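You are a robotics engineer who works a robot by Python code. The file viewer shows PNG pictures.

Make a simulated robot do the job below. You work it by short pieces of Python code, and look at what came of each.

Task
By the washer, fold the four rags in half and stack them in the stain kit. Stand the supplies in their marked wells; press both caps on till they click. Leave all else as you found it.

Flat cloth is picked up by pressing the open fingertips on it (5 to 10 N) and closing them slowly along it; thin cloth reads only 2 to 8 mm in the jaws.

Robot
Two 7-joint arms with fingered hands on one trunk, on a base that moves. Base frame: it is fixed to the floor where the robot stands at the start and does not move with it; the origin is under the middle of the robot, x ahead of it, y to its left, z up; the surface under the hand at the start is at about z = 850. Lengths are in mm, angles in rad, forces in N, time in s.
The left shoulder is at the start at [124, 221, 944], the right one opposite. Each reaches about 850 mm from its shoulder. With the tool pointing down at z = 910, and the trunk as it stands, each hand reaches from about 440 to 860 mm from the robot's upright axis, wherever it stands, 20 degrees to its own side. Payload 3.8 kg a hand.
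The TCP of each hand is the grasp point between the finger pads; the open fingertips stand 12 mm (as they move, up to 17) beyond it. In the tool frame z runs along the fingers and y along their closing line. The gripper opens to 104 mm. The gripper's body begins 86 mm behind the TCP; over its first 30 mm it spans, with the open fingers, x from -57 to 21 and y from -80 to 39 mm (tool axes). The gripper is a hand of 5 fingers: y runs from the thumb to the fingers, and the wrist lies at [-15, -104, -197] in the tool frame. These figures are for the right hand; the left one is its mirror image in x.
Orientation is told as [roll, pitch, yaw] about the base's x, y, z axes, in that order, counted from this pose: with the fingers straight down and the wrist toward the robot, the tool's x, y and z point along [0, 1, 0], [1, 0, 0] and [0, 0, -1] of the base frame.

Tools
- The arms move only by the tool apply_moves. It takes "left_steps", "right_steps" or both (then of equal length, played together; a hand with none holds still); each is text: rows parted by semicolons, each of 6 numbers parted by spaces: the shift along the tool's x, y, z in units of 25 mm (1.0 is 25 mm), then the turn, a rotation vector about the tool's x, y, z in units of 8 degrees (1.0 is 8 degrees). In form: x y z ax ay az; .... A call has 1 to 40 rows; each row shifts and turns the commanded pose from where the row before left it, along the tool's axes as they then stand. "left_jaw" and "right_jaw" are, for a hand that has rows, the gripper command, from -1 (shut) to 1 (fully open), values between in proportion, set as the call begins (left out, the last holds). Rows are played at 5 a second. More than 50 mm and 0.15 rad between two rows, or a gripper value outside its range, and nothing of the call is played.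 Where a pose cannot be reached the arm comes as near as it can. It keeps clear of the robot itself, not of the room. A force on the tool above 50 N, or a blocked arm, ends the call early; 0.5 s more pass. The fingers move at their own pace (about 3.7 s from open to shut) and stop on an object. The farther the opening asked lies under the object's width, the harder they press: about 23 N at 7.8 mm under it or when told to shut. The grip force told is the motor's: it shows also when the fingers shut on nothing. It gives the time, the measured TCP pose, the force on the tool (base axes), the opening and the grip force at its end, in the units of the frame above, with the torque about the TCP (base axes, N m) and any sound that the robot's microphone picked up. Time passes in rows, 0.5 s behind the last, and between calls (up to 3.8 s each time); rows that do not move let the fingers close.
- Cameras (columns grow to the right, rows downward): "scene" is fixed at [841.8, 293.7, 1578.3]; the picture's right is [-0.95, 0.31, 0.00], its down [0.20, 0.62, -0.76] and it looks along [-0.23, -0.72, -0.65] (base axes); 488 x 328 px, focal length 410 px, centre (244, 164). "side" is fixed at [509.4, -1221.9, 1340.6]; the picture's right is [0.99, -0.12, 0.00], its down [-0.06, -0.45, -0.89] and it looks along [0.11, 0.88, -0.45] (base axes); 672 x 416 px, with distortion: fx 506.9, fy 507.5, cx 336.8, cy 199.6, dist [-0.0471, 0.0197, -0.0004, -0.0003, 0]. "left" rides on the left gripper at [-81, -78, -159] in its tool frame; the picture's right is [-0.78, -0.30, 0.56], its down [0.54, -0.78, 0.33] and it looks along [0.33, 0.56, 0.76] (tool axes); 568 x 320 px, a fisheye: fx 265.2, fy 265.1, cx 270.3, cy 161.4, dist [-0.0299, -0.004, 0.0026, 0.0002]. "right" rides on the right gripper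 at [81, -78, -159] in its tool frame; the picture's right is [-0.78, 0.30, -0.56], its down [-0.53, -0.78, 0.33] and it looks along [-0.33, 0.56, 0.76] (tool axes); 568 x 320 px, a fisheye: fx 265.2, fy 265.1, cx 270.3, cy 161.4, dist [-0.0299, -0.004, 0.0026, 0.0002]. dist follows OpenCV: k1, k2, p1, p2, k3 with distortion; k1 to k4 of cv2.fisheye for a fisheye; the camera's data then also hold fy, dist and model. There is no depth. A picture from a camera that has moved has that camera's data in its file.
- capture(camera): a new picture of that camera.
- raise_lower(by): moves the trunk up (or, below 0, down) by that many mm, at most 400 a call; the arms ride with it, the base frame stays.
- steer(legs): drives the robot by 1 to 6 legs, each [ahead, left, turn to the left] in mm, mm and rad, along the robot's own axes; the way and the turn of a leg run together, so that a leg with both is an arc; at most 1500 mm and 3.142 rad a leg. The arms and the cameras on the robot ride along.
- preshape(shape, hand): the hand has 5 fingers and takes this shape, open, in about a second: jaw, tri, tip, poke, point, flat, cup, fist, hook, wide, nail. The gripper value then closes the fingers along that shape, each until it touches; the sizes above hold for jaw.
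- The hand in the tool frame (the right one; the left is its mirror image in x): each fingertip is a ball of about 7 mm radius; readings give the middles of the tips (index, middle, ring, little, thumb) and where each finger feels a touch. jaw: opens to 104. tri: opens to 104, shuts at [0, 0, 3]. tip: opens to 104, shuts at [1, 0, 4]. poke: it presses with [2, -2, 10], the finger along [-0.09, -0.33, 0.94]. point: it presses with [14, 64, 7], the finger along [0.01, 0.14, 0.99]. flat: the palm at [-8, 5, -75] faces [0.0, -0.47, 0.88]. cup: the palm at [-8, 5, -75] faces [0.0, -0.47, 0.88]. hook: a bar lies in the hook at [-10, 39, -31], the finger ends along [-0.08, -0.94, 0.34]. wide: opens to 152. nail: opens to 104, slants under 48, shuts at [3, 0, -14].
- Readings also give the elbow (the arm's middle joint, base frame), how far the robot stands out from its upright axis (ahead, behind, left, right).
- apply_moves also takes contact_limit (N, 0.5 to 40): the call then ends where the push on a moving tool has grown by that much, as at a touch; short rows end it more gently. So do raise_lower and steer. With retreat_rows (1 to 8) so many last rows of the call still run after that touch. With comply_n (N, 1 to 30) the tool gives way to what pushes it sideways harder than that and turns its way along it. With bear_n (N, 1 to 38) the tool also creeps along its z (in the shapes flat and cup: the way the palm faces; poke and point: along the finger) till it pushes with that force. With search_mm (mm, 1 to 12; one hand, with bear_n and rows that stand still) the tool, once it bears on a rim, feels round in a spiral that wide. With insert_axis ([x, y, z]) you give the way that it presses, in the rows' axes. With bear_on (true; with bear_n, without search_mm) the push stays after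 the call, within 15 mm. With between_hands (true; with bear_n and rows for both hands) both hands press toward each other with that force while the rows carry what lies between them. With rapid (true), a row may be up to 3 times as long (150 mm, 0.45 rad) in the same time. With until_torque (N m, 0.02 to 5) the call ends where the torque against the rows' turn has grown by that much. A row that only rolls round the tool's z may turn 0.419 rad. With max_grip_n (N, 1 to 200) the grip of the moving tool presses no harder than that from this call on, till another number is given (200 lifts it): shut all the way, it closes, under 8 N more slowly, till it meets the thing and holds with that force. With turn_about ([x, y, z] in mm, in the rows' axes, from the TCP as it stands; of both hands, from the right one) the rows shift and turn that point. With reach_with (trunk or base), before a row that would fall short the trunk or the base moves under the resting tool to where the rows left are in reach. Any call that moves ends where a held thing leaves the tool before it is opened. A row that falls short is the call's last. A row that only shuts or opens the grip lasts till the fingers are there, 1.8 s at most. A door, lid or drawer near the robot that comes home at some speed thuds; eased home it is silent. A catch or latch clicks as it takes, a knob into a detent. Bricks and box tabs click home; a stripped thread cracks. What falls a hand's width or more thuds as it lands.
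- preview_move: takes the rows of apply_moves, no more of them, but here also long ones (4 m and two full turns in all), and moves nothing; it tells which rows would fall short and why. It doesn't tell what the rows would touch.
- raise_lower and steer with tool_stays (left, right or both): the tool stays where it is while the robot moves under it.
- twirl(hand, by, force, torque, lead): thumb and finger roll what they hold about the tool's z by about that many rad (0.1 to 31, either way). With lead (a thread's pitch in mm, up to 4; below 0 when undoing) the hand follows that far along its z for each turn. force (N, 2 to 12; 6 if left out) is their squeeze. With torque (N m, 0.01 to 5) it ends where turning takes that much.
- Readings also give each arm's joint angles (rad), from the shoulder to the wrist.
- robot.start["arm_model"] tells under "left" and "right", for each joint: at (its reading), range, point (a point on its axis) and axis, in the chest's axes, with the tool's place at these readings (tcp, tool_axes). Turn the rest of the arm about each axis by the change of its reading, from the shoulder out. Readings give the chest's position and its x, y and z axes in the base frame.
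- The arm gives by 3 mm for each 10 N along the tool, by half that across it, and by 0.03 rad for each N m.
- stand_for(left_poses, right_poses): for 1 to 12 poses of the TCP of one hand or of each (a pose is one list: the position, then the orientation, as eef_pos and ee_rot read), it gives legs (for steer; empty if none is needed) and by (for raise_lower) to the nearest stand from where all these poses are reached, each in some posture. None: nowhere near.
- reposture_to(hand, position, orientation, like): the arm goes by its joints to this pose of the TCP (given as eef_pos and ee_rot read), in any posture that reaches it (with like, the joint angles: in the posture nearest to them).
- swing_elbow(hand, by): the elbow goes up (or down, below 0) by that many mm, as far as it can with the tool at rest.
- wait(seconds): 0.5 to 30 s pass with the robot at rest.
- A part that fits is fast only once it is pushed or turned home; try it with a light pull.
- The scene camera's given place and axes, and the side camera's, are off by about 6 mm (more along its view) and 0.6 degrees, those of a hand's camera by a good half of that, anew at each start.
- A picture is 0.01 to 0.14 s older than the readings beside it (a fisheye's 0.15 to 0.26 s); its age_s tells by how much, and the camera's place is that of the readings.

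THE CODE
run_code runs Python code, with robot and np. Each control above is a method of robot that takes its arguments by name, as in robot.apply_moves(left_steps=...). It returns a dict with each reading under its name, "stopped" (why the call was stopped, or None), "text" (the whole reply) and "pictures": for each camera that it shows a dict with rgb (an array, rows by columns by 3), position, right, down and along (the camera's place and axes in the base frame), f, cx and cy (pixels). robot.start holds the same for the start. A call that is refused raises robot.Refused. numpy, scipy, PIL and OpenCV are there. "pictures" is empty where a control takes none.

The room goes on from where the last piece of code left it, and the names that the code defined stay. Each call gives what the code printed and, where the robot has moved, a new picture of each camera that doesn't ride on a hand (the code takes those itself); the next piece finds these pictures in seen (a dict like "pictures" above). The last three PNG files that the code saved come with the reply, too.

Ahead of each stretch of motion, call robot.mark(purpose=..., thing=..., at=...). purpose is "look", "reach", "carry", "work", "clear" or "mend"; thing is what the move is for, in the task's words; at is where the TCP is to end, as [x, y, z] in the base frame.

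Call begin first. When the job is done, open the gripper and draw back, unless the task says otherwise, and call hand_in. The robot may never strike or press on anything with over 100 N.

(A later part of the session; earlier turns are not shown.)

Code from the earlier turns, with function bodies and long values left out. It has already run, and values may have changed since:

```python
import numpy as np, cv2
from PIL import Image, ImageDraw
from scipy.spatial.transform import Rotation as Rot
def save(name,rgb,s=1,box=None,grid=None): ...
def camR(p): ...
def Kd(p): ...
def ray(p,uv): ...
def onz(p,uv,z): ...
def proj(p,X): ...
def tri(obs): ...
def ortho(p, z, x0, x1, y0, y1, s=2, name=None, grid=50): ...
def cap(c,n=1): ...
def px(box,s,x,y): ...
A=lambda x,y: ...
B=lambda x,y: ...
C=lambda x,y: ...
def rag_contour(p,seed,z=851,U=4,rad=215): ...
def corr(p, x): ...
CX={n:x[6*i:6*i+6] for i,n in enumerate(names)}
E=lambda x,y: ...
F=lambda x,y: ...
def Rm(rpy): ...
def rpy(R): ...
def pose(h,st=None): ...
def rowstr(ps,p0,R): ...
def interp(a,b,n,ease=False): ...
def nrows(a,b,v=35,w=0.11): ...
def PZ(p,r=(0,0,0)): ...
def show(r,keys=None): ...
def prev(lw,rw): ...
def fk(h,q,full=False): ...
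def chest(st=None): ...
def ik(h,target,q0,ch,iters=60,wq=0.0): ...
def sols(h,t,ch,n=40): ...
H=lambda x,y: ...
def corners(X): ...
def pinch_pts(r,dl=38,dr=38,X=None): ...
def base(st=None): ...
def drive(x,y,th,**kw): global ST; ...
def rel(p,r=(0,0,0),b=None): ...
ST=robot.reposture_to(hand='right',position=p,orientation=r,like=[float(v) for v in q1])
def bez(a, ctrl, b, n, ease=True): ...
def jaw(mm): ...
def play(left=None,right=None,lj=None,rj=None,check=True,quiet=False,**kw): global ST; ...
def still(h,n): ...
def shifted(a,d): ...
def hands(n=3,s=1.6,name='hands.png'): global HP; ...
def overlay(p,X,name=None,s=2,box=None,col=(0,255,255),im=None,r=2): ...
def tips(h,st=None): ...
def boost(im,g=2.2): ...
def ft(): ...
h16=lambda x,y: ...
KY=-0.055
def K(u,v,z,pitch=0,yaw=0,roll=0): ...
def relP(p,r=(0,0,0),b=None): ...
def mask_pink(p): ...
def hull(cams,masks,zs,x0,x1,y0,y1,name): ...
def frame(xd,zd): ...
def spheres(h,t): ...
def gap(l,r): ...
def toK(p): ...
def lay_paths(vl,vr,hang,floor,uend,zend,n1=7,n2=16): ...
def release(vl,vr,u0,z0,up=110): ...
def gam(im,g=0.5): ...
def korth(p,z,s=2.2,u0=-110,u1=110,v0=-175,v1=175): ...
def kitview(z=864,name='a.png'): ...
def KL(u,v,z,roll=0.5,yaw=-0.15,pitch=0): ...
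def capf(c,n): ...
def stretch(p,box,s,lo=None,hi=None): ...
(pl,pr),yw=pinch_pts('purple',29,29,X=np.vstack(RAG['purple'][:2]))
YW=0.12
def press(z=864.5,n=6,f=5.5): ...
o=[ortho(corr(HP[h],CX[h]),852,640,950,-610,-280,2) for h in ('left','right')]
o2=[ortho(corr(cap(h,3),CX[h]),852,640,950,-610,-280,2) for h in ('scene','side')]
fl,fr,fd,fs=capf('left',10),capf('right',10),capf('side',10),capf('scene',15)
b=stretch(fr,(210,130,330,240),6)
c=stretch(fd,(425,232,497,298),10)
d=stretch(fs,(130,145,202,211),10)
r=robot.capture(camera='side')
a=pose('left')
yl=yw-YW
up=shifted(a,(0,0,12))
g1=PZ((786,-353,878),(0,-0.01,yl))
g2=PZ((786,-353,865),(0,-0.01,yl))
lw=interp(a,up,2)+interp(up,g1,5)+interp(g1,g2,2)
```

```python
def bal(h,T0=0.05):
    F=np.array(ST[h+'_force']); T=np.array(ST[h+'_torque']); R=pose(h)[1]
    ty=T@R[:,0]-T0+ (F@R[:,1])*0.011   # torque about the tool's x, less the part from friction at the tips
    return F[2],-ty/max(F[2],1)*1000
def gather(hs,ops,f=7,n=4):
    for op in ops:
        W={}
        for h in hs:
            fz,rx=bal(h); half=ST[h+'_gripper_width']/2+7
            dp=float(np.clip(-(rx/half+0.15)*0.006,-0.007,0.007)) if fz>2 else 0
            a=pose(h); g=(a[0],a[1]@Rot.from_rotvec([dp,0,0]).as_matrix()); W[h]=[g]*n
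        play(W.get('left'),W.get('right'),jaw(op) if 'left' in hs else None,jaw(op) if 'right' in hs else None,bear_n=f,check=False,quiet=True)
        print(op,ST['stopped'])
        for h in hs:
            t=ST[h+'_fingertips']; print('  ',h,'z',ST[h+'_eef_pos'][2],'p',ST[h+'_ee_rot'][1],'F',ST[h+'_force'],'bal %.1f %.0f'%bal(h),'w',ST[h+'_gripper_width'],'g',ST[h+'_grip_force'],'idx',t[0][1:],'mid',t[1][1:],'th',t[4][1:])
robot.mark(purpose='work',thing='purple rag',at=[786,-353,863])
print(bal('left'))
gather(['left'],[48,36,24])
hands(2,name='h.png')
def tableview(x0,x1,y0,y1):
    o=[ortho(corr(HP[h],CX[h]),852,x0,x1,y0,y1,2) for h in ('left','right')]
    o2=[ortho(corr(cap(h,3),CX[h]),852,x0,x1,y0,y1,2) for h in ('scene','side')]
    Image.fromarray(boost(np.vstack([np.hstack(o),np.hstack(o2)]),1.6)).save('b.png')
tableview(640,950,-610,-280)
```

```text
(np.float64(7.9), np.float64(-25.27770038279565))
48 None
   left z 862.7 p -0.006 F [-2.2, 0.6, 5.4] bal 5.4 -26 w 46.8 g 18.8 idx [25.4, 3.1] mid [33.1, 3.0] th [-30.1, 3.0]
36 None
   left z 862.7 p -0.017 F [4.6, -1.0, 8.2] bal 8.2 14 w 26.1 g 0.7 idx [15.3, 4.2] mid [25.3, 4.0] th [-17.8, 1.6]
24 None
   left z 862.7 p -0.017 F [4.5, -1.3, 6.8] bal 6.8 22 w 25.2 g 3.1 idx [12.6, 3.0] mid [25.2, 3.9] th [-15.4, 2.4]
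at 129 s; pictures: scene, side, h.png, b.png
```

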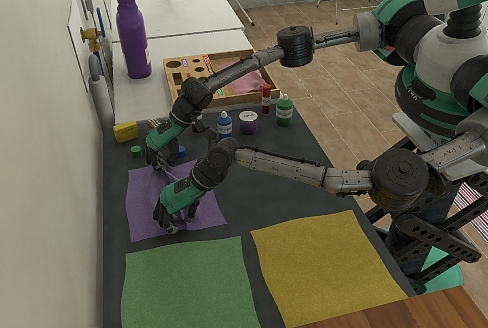

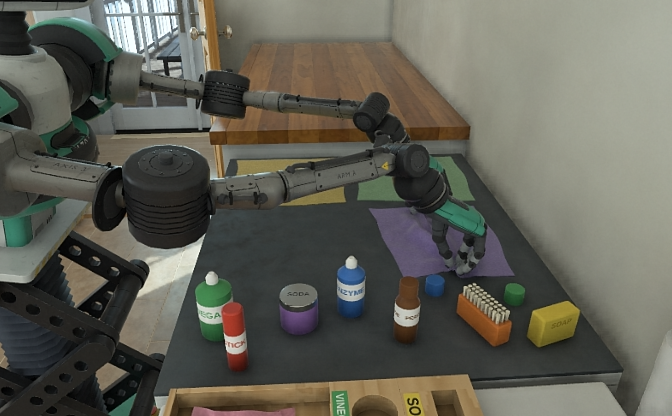

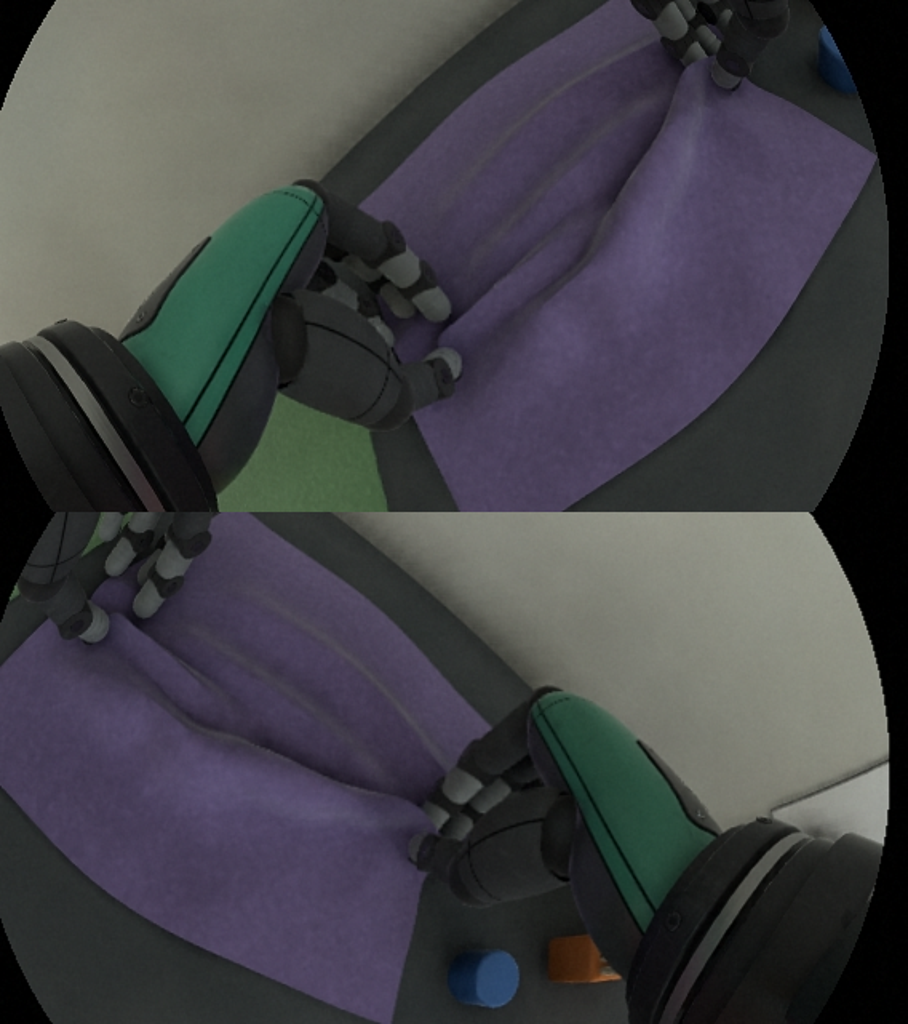

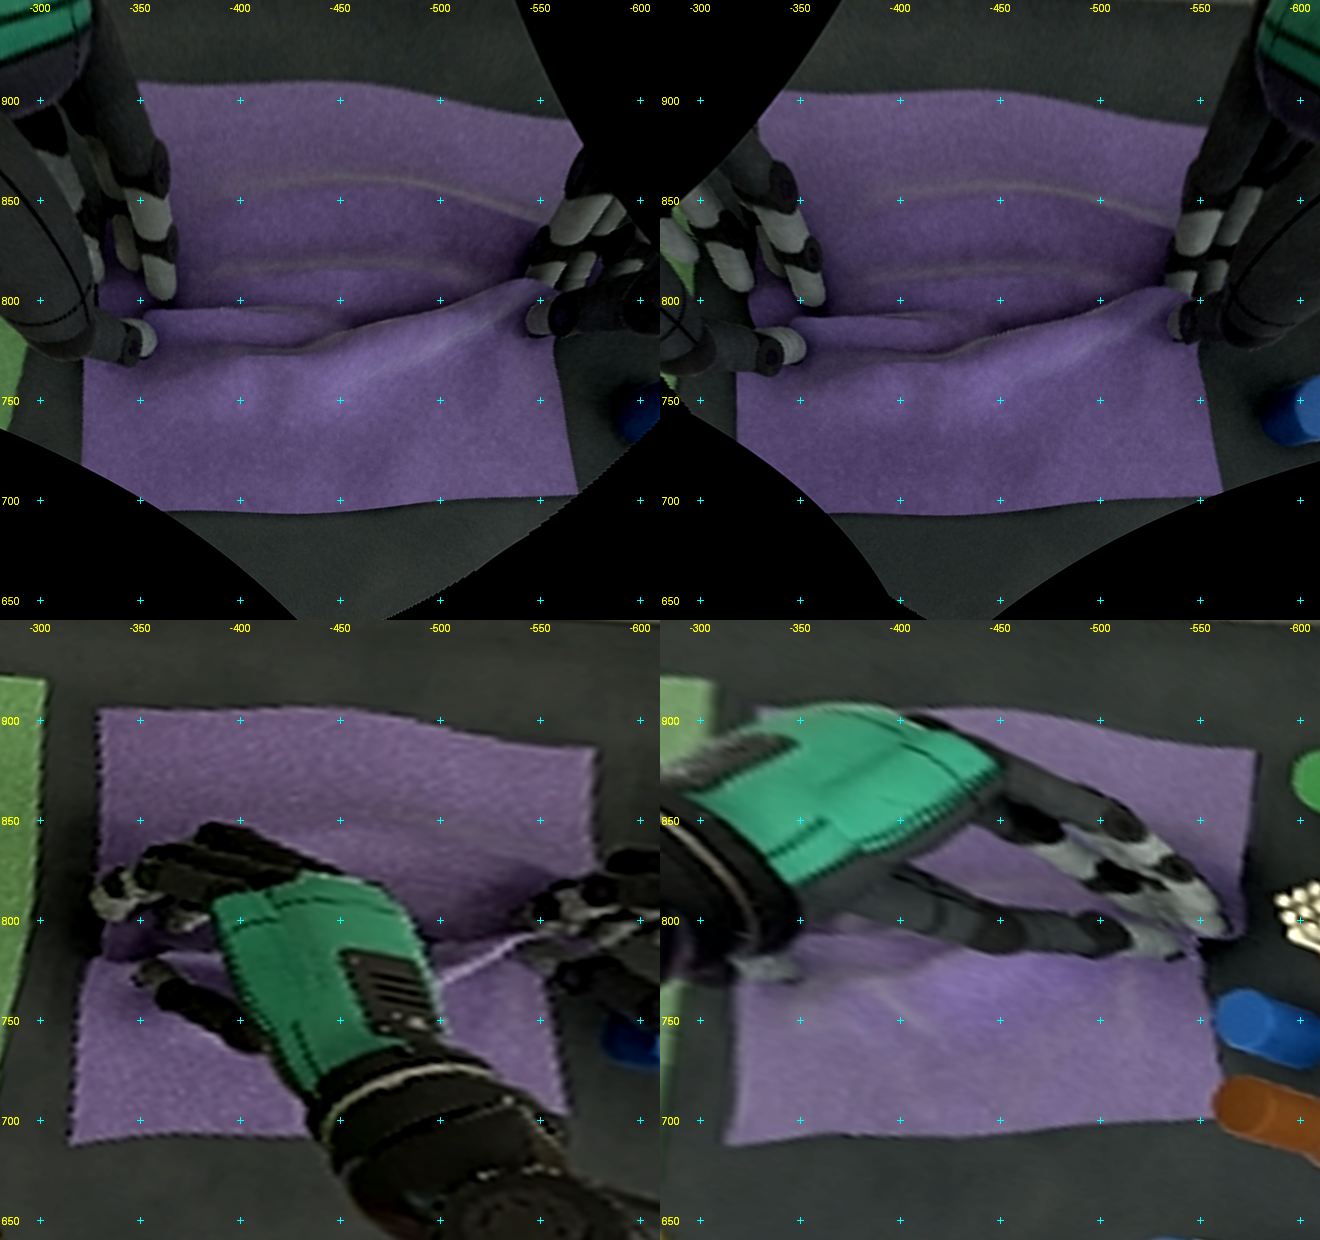

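```python
play(still('left',6),None,-1,bear_n=3.5,check=False); ft()
hands(2,name='h.png'); tableview(640,950,-610,-280)
fl,fr=capf('left',6),capf('right',6)
a=stretch(fl,(210,140,350,260),5); b=stretch(fr,(10,0,150,120),5); Image.fromarray(np.hstack([a,b])).save('h.png')
```

```text
t 131.2 stopped: None
left [785.6, -355.7, 863.5] [-0.004, -0.009, -0.188] F [-0.6, -2.3, 4.8] T [-0.01, 0.03, -0.06] w 3.0 g 23.1 q [1.447, 0.23, -1.185, 0.874, 0.846, -1.038, 0.522] el [404.0, -148.0, 1054.0]
{'left_mean force': [0.53, -1.13, 4.16], 'right_mean force': [1.0, 1.59, 3.39], "left joints allow a turn about the tool's z of": [0.698, -0.698], 'trunk travel left (down, up)': [-206.0, 250.0], 'robot x, y, heading': [52.6, -390.4, -0.057], 'stands out': [790.0, 330.0, 340.0, 340.0], 'chest position': [68.6, -391.2, 1132.8]}
['left_fingertips: [[-7.2, 8.9, 4.1], [10.9, 6.8, 1.7], [27.9, 3.5, 0.9], [42.5, 5.3, -12.3], [-1.0, -3.3, -0.3]]', 'right_fingertips: [[1.8, 8.7, 3.7], [-11.8, 8.8, 4.0], [-26.5, 2.3, 1.5], [-41.8, 3.3, -12.7], [-0.6, -6.8, 2.3]]']
at 133 s; pictures: scene, side, b.png, h.png
```

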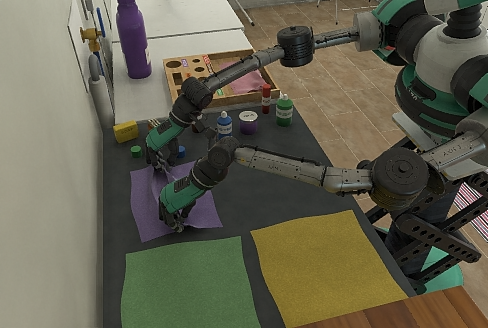

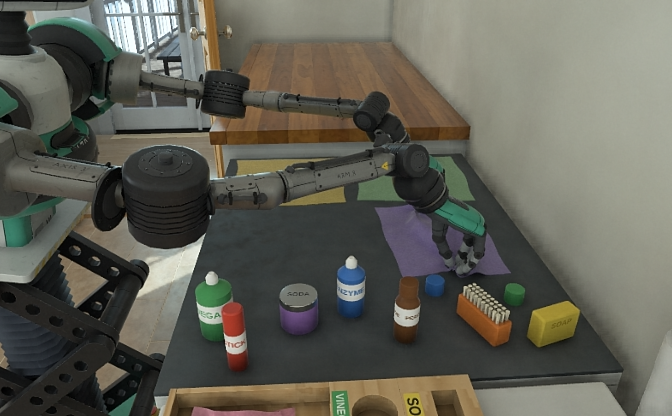

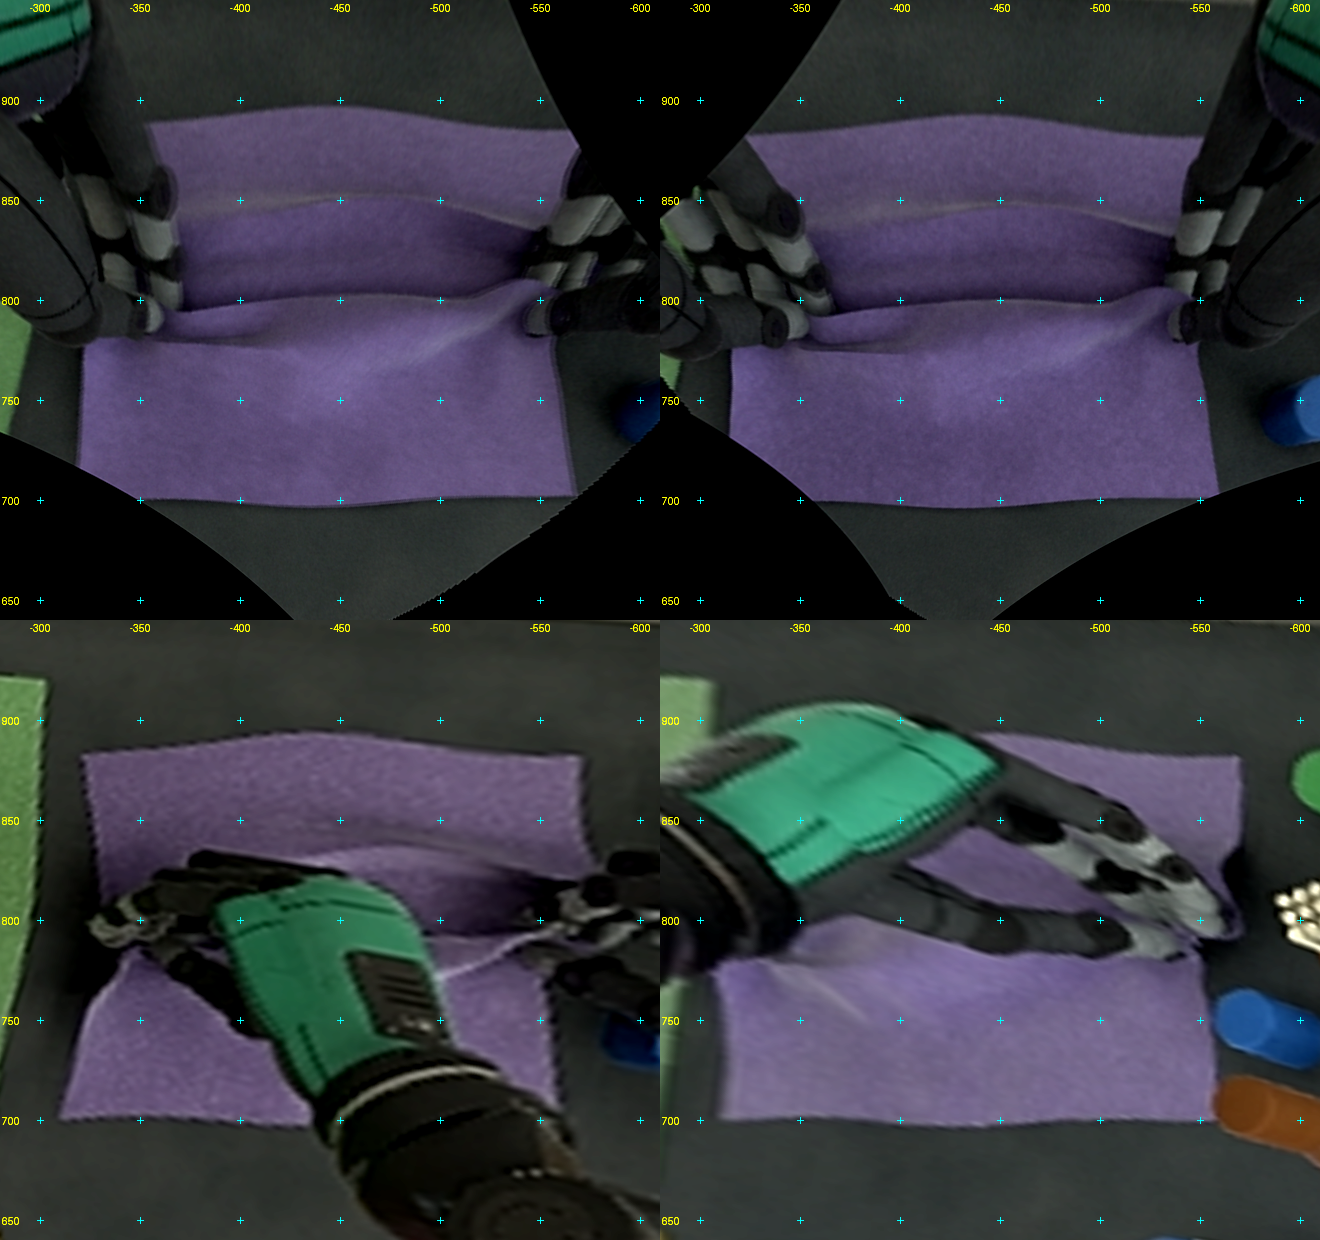

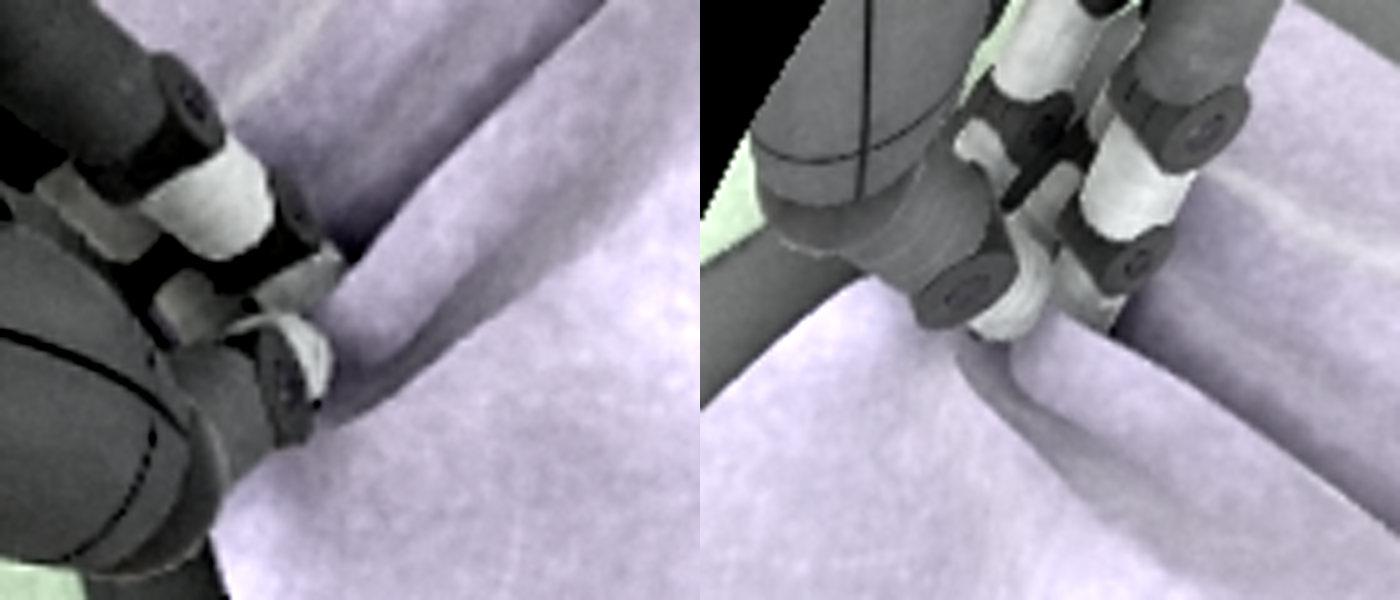

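```python
robot.mark(purpose='mend',thing='purple rag',at=[787,-354,864])
up=PZ((787,-354,873),(0,0,yl)); dn=PZ((787,-354,864),(0,0,yl))
play(interp(pose('left'),up,2),None,check=False,quiet=True)
play([up]*7+interp(up,dn,3),None,jaw(48),check=False); ft()
hands(2,name='h.png')
fl,fr=capf('left',4),capf('right',4)
a=stretch(fl,(210,140,350,280),5); b=stretch(fr,(10,0,150,140),5); c=stretch(capf('scene',8),(140,190,210,260),10); Image.fromarray(np.hstack([a,b,c])).save('h.png')
```

```text
t 135.9 stopped: None
left [787.5, -351.9, 865.2] [0.007, 0.002, -0.183] F [0.3, 0.0, 3.2] T [-0.01, -0.02, 0.0] w 47.4 g 0.0 q [1.454, 0.223, -1.18, 0.855, 0.846, -1.052, 0.51] el [404.9, -151.0, 1056.9]
{"left joints allow a turn about the tool's z of": [0.698, -0.698], 'trunk travel left (down, up)': [-206.0, 250.0], 'robot x, y, heading': [52.6, -390.4, -0.057], 'stands out': [800.0, 330.0, 340.0, 340.0], 'chest position': [69.1, -391.0, 1132.7]}
['left_fingertips: [[-5.3, 31.1, 3.4], [11.0, 31.4, 4.5], [27.9, 31.9, -0.5], [43.4, 33.2, -12.5], [0.3, -31.8, 3.5]]', 'right_fingertips: [[1.8, 8.7, 3.7], [-12.5, 8.2, 4.6], [-26.5, 2.3, 1.5], [-41.8, 3.3, -12.7], [-0.6, -6.8, 2.3]]']
at 136 s; pictures: scene, side
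```

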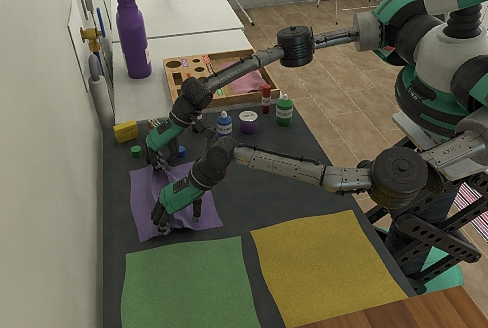

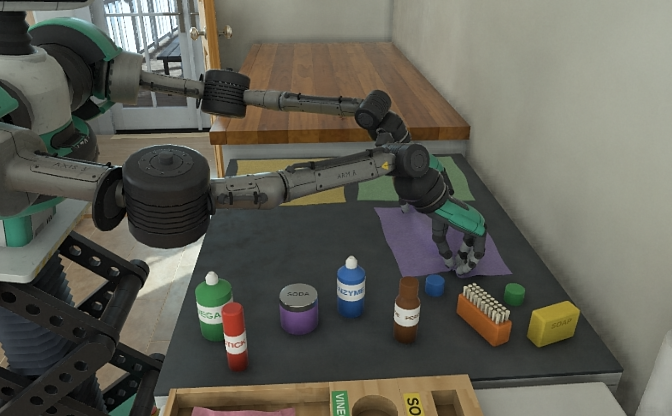

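View /workdir/runs/start0/h.png

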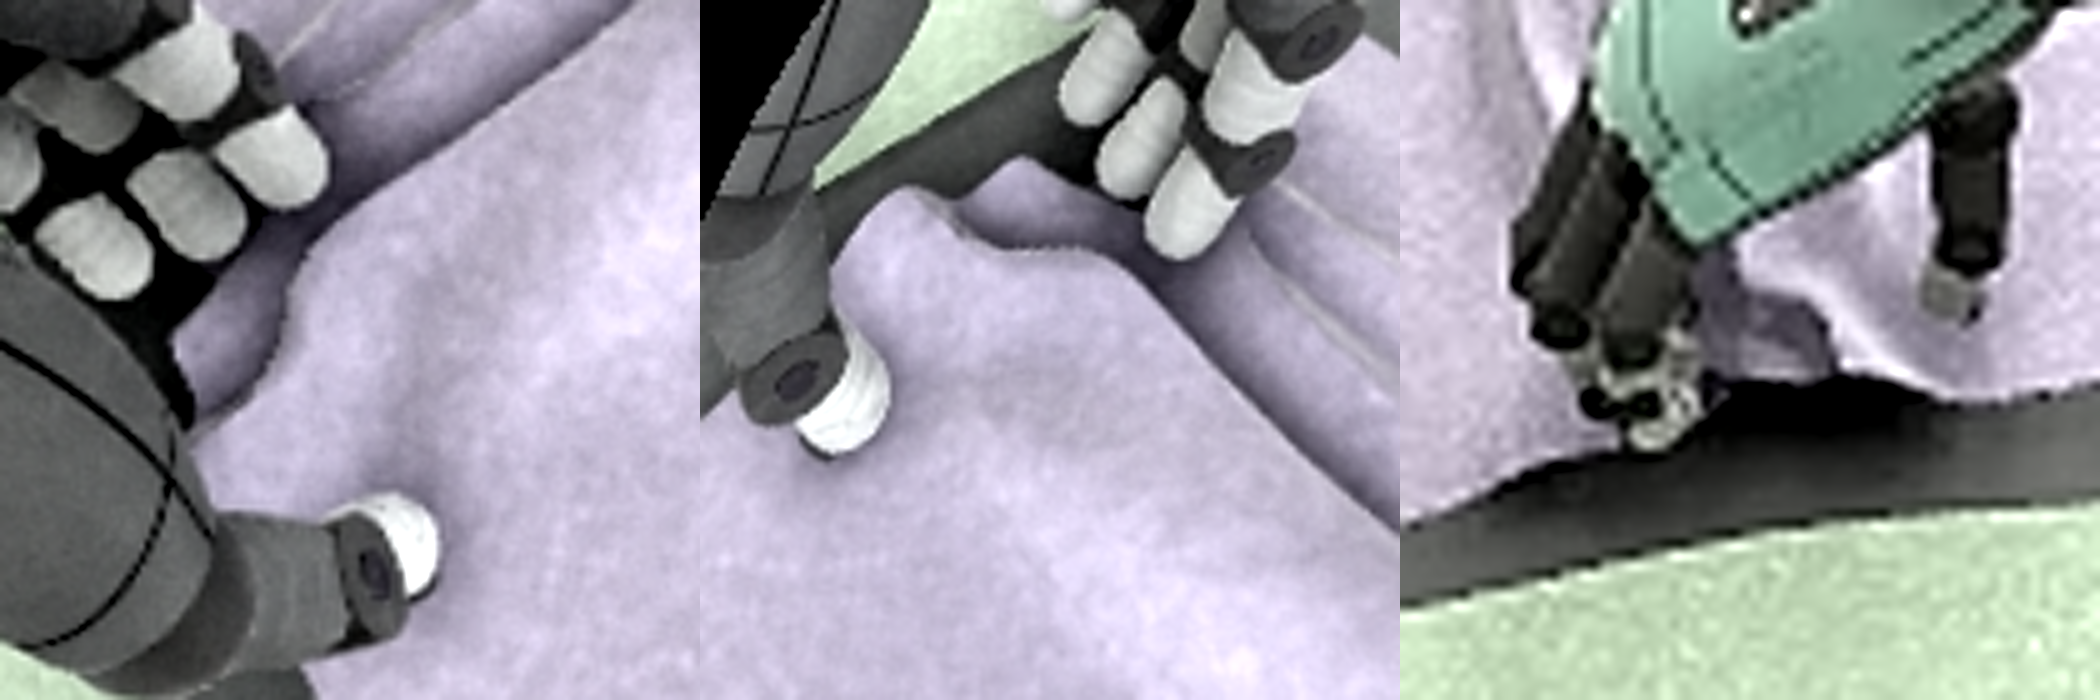

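```python
robot.mark(purpose='work',thing='purple rag',at=[740,-535,1010])
g=PZ((788,-352,867.5),(0,0,yl)); play([g]*8,None,-1,check=False); ft()
a,b=pose('left'),pose('right'); print('span',np.linalg.norm(a[0]-b[0]))
l2=PZ((752,-351,1000),(0,0,yw-YW)); r2=PZ((742,-534,1000),(0,0,yw+YW))
play(bez(a,[(790,-352,930)],l2,10),bez(b,[(786,-536,930)],r2,10)); ft()
def hangview(sbox=(330,110,510,290),cbox=(120,90,260,230)):
    hands(1,name='h0.png'); hands(2,name='h1.png')
    a=save(None,cap('side',3)['rgb'],5,sbox,20); b=save(None,gam(cap('scene',4)['rgb'],0.8),a.height/(cbox[3]-cbox[1]),cbox,20)
    im=Image.new('RGB',(a.width+b.width,a.height)); im.paste(a,(0,0)); im.paste(b,(a.width,0)); im.save('a.png')
import os
def hands(n=3,s=1.6,name='hands.png'):
    global HP
    HP={c:cap(c,n) for c in ['left','right']}
    if name and name!='h0.png': save(name,np.vstack([HP['left']['rgb'],HP['right']['rgb']]),s)
    return HP
hangview()
```

```text
t 138.0 stopped: None
left [788.1, -352.4, 867.3] [-0.002, 0.0, -0.183] F [0.5, -0.6, 3.1] T [0.05, 0.02, 0.01] w 0.0 g 8.3 q [1.456, 0.222, -1.173, 0.85, 0.852, -1.051, 0.506] el [404.9, -151.0, 1056.9]
{'left_mean force': [0.32, -0.18, 1.23], 'right_mean force': [0.45, 1.34, 4.07], "left joints allow a turn about the tool's z of": [0.698, -0.698], 'trunk travel left (down, up)': [-206.0, 250.0], 'robot x, y, heading': [52.6, -390.4, -0.057], 'stands out': [790.0, 330.0, 340.0, 340.0], 'chest position': [69.1, -391.0, 1132.7]}
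['left_fingertips: [[-6.8, 3.9, 5.0], [10.9, 4.7, 4.5], [28.0, 3.5, 0.2], [42.1, 4.1, -12.4], [0.1, -12.0, 3.7]]', 'right_fingertips: [[1.8, 8.7, 3.7], [-11.8, 7.7, 4.3], [-26.5, 2.3, 1.5], [-41.8, 3.3, -12.7], [-0.6, -6.8, 2.3]]']
span 184.27666699829368
t 141.0 stopped: None
left [752.6, -350.9, 998.8] [0.0, 0.002, -0.183] F [0.1, -0.1, 0.3] T [0.01, 0.05, 0.0] w 0.0 g 22.9 q [1.606, 0.335, -1.112, 1.131, 0.92, -1.344, 0.574] el [407.9, -116.8, 1103.0]
right [742.5, -535.0, 998.3] [0.0, 0.0, 0.056] F [0.3, 0.2, -0.1] T [-0.01, 0.03, 0.0] w 0.0 g 22.7 q [1.735, 0.447, -1.354, 1.169, 1.115, -1.237, 0.628] el [365.9, -728.8, 1133.0]
{"left joints allow a turn about the tool's z of": [1.047, -1.047], "right joints allow a turn about the tool's z of": [1.222, -1.047], 'trunk travel left (down, up)': [-206.0, 250.0], 'robot x, y, heading': [52.6, -390.4, -0.057], 'stands out': [750.0, 330.0, 370.0, 400.0], 'chest position': [69.7, -391.3, 1132.9]}
['left_fingertips: [[-7.1, 3.5, 4.3], [13.2, 1.8, 3.7], [27.5, -0.8, -0.3], [42.8, 2.2, -11.1], [-0.3, -9.2, 3.3]]', 'right_fingertips: [[11.0, 6.3, 4.3], [-10.0, 9.3, 4.3], [-26.9, 1.3, 1.3], [-42.5, 3.5, -11.4], [3.2, -8.0, 1.3]]']
at 142 s; pictures: scene, side, h1.png, a.png
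```

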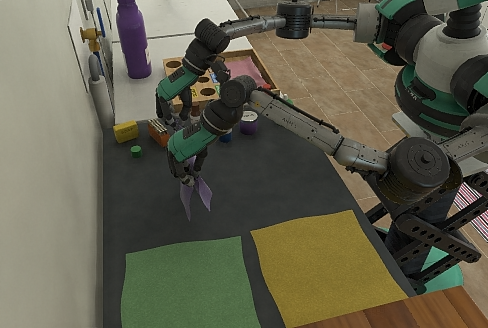

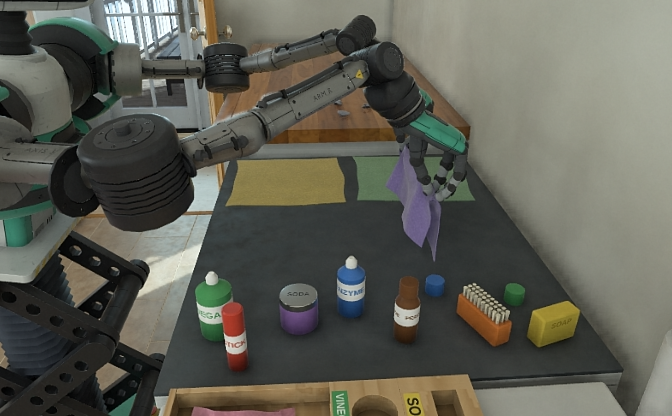

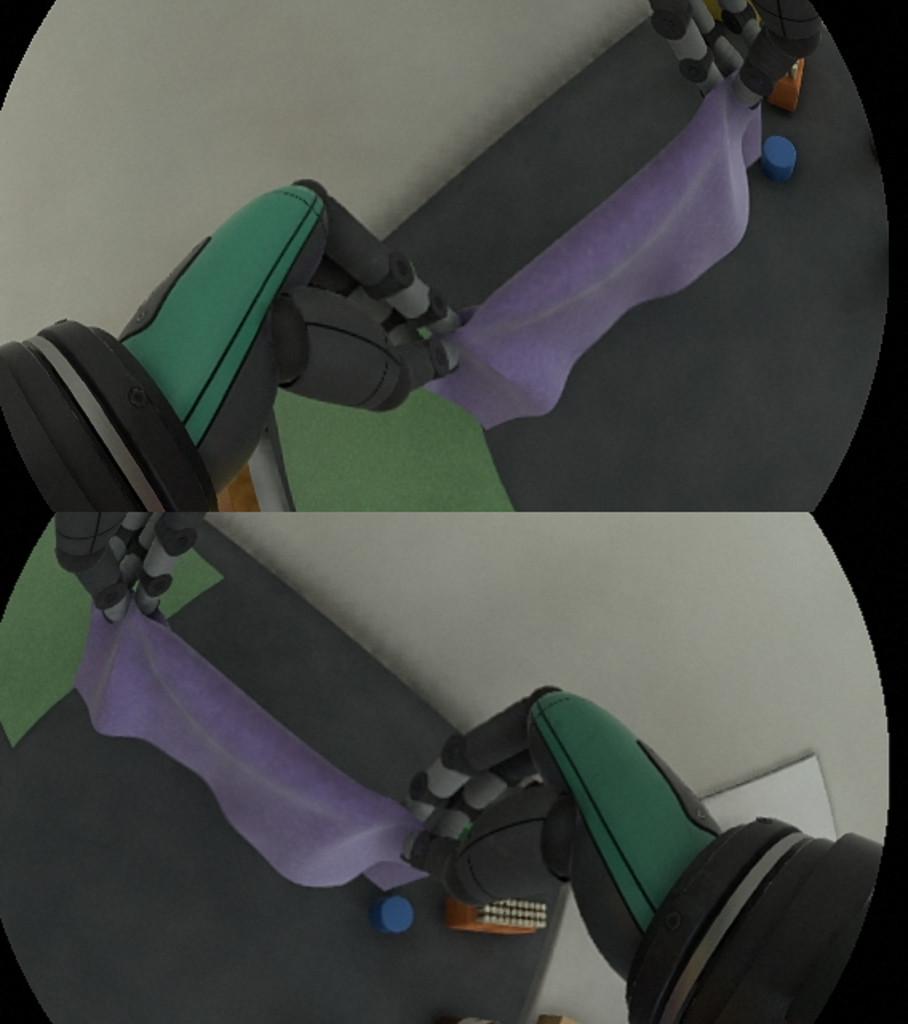

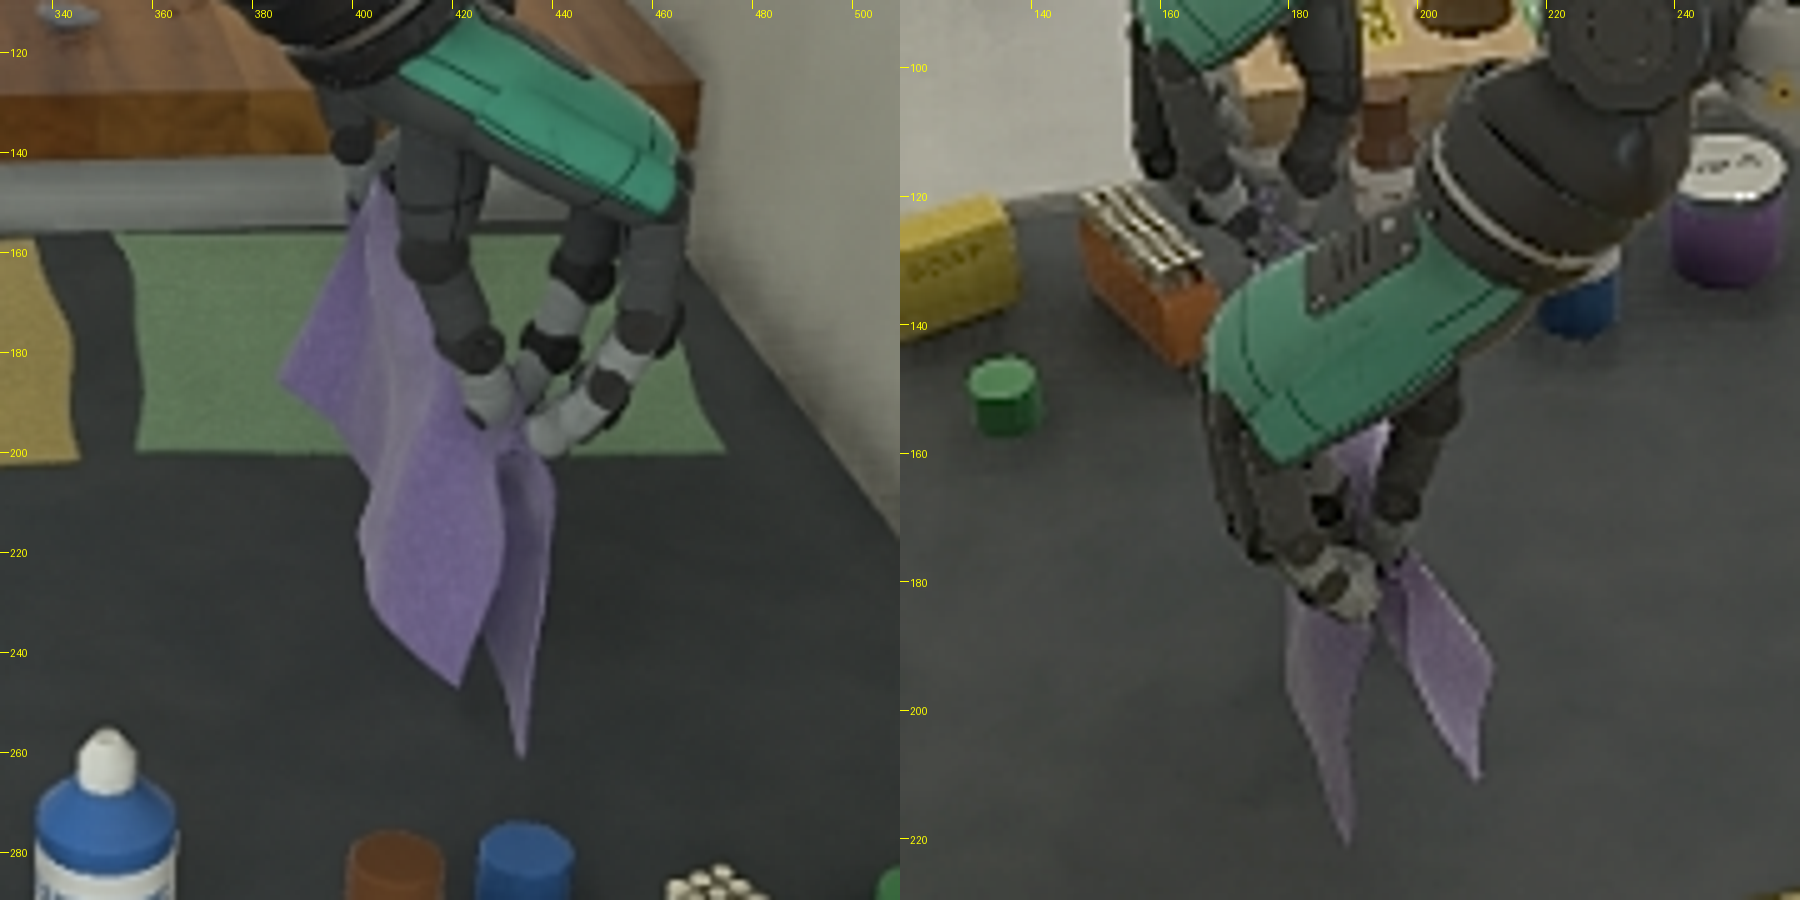

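```python
fl,fr=capf('left',5),capf('right',5)
a=stretch(fl,(240,170,320,250),8); b=stretch(fr,(45,10,125,90),8); c=stretch(fl,(420,10,500,90),8); d=stretch(fr,(225,165,305,245),8)
Image.fromarray(np.vstack([np.hstack([a,b]),np.hstack([c,d])])).save('a.png')
sd=capf('side',4); sc=capf('scene',6)
print(tri([(sd,(433.5,261)),(fl,h16(745,168))]),tri([(sd,(385.5,186)),(sc,(209.5,211)),(fl,h16(485,430))]))
print(proj(sd,[[750,-565,900],[750,-565,880]]),proj(sc,[[760,-320,900],[760,-320,880]]))
```

```text
(array([ 750.  , -562.97,  882.72]), [array([ 1. , -0.3]), array([0.9, 1.2])]) (array([ 726.1 , -314.05,  904.31]), [array([ 2.3, -1.9]), array([0.4, 1. ]), array([4.6, 1.9])])
[[435.88 252.29]
 [434.76 262.78]] [[194.43 215.04]
 [195.18 221.09]]
at 142 s; pictures: a.png
```

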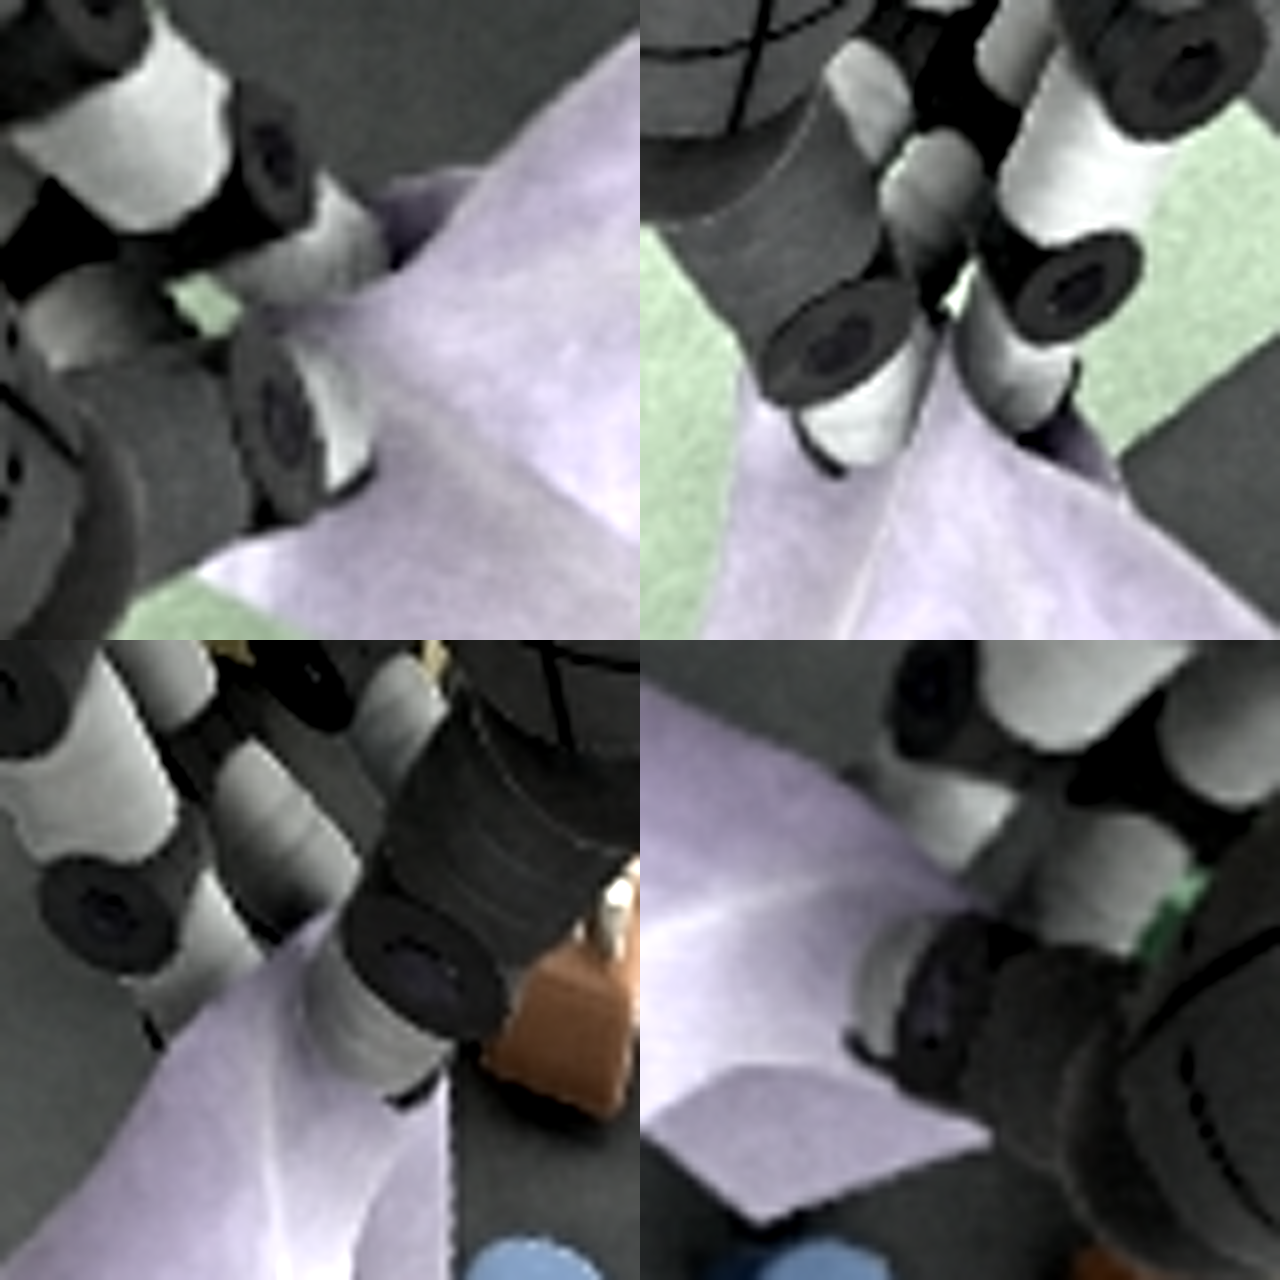

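```python
def carry(name,span,kb=(-102,-916),z=1098,x=470):
    robot.mark(purpose='carry',thing=name,at=[float(v) for v in K(50,-span/2+5,888)[0]])
    a,b=pose('left'),pose('right')
    gl=relP((x,span/2+3,z),(0,-0.1,-YW)); gr=relP((x,-span/2+3,z),(0,-0.1,YW))
    n=max(6,nrows(a,gl,v=26))
    up=np.array([0,0,z-a[0][2]])*0.9
    play(bez(a,[a[0]*0.7+gl[0]*0.3+up*0.7],gl,n),bez(b,[b[0]*0.7+gr[0]*0.3+up*0.7],gr,n))
    if ST['stopped']: return
    drive(kb[0],kb[1],KY); show(ST); ft()
carry('purple rag',183.5)
hands(1,name=None); hands(2,name='h.png')
```

```text
t 144.4 stopped: None
left [526.4, -323.0, 1098.7] [-0.002, -0.096, -0.177] F [0.2, 0.1, 0.2] T [0.01, 0.06, -0.01] w 0.0 g 23.3 q [1.621, 0.74, -0.93, 2.154, 1.089, -1.796, 1.054] el [363.1, -7.1, 1117.2]
right [516.1, -505.7, 1098.0] [-0.002, -0.099, 0.063] F [0.4, 0.0, 0.2] T [0.01, 0.08, 0.01] w 0.0 g 22.7 q [1.888, 0.827, -1.215, 2.154, 1.218, -1.627, 1.145] el [298.9, -822.0, 1170.0]
{"left joints allow a turn about the tool's z of": [3.665, -2.443], "right joints allow a turn about the tool's z of": [2.443, -3.665], 'trunk travel left (down, up)': [-206.0, 250.0], 'robot x, y, heading': [52.6, -390.4, -0.057], 'stands out': [520.0, 330.0, 470.0, 480.0], 'chest position': [69.4, -391.2, 1132.6]}
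t 148.3 stopped: None
left [372.5, -849.2, 1098.7] [-0.002, -0.094, -0.178] F [0.1, 0.1, 0.2] T [-0.01, 0.04, 0.0] w 0.0 g 23.0 q [1.621, 0.738, -0.929, 2.152, 1.091, -1.798, 1.052] el [209.0, -534.0, 1117.8]
right [362.5, -1031.7, 1098.0] [-0.003, -0.096, 0.063] F [0.1, 0.2, 0.1] T [-0.01, 0.01, -0.01] w 0.0 g 22.8 q [1.888, 0.826, -1.215, 2.15, 1.222, -1.627, 1.143] el [143.9, -1349.1, 1170.1]
{'trunk travel left (down, up)': [-206.0, 250.0], 'robot x, y, heading': [-108.1, -916.0, -0.056], 'stands out': [520.0, 340.0, 470.0, 480.0], 'chest position': [-84.9, -916.8, 1132.6]}
['left_fingertips: [[-7.1, 3.5, 4.3], [13.2, 1.8, 3.7], [27.5, -0.8, -0.3], [42.8, 2.2, -11.1], [-0.3, -9.2, 3.3]]', 'right_fingertips: [[11.0, 6.3, 4.3], [-10.0, 9.3, 4.3], [-26.9, 1.3, 1.3], [-42.5, 3.5, -11.4], [3.2, -8.0, 1.3]]']
at 149 s; pictures: scene, side, h.png
```

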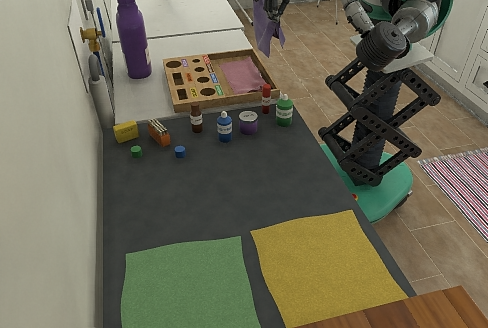

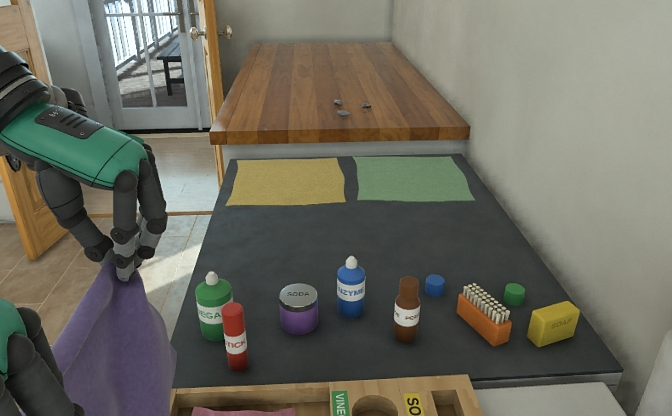

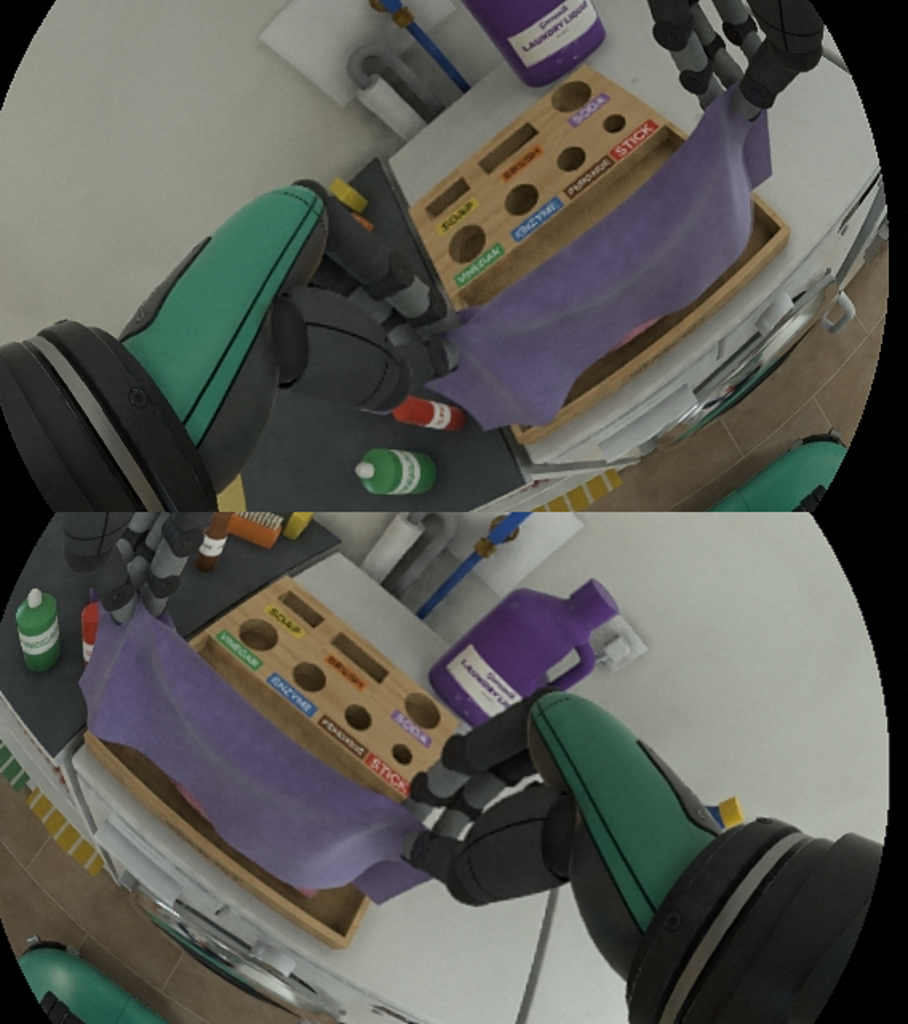

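```python
def lay2(span,v0,hang,uend,zend,pend=0.15):
    out=[]
    for h,v,y_ in (('left',v0+span/2,-YW),('right',v0-span/2,YW)):
        zs=884.5+hang-26
        s=K(-112,v,zs,0,y_); e=K(uend,v,zend,pend,y_)
        w=bez(pose(h),[K(-135,v,zs+60)[0],K(-140,v,zs+4)[0]],s,7,ease=False)
        w+=bez(s,[K(-30,v,zs-6)[0],K(uend-35,v,zend+14)[0]],e,17,ease=False)
        out.append(w)
    return out
lw,rw=lay2(183.3,5,112,50,888)
for w in lw[::2]: print(toK(w[0]).round(),end=' ')
play(lw,rw); ft()
hands(1,name=None); hands(3,name='h.png'); kitview(868)
```

```text
[ -99.   95. 1081.] [-118.   96. 1044.] [-129.   96. 1004.] [-112.   97.  970.] [-90.  97. 968.] [-70.  97. 962.] [-49.  97. 954.] [-30.  97. 943.] [-12.  97. 931.] [  5.  97. 918.] [ 22.  97. 905.] [ 40.  97. 893.] t 154.1 stopped: None
left [509.6, -854.9, 887.7] [0.002, 0.145, -0.178] F [-0.1, -0.3, 0.4] T [0.03, 0.01, 0.0] w 0.0 g 23.1 q [1.367, 0.55, -1.152, 1.524, 0.902, -1.398, 0.75] el [222.8, -583.9, 1044.1]
right [499.4, -1038.4, 888.1] [0.005, 0.145, 0.068] F [0.2, 0.4, 0.1] T [-0.05, 0.04, -0.01] w 0.0 g 23.2 q [1.573, 0.578, -1.435, 1.513, 1.066, -1.264, 0.852] el [191.3, -1289.9, 1090.1]
{"left joints allow a turn about the tool's z of": [1.571, -1.745], "right joints allow a turn about the tool's z of": [1.745, -1.571], 'trunk travel left (down, up)': [-206.0, 250.0], 'robot x, y, heading': [-108.0, -915.9, -0.056], 'stands out': [660.0, 340.0, 430.0, 430.0], 'chest position': [-85.5, -918.0, 1133.8]}
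['left_fingertips: [[-7.1, 3.5, 4.3], [13.2, 1.8, 3.7], [27.5, -0.8, -0.3], [42.8, 2.2, -11.1], [-0.3, -9.2, 3.3]]', 'right_fingertips: [[11.0, 6.3, 4.3], [-10.0, 9.3, 4.3], [-26.9, 1.3, 1.3], [-42.5, 3.5, -11.4], [3.2, -8.0, 1.3]]']
at 154 s; pictures: scene, side, h.png, a.png
```

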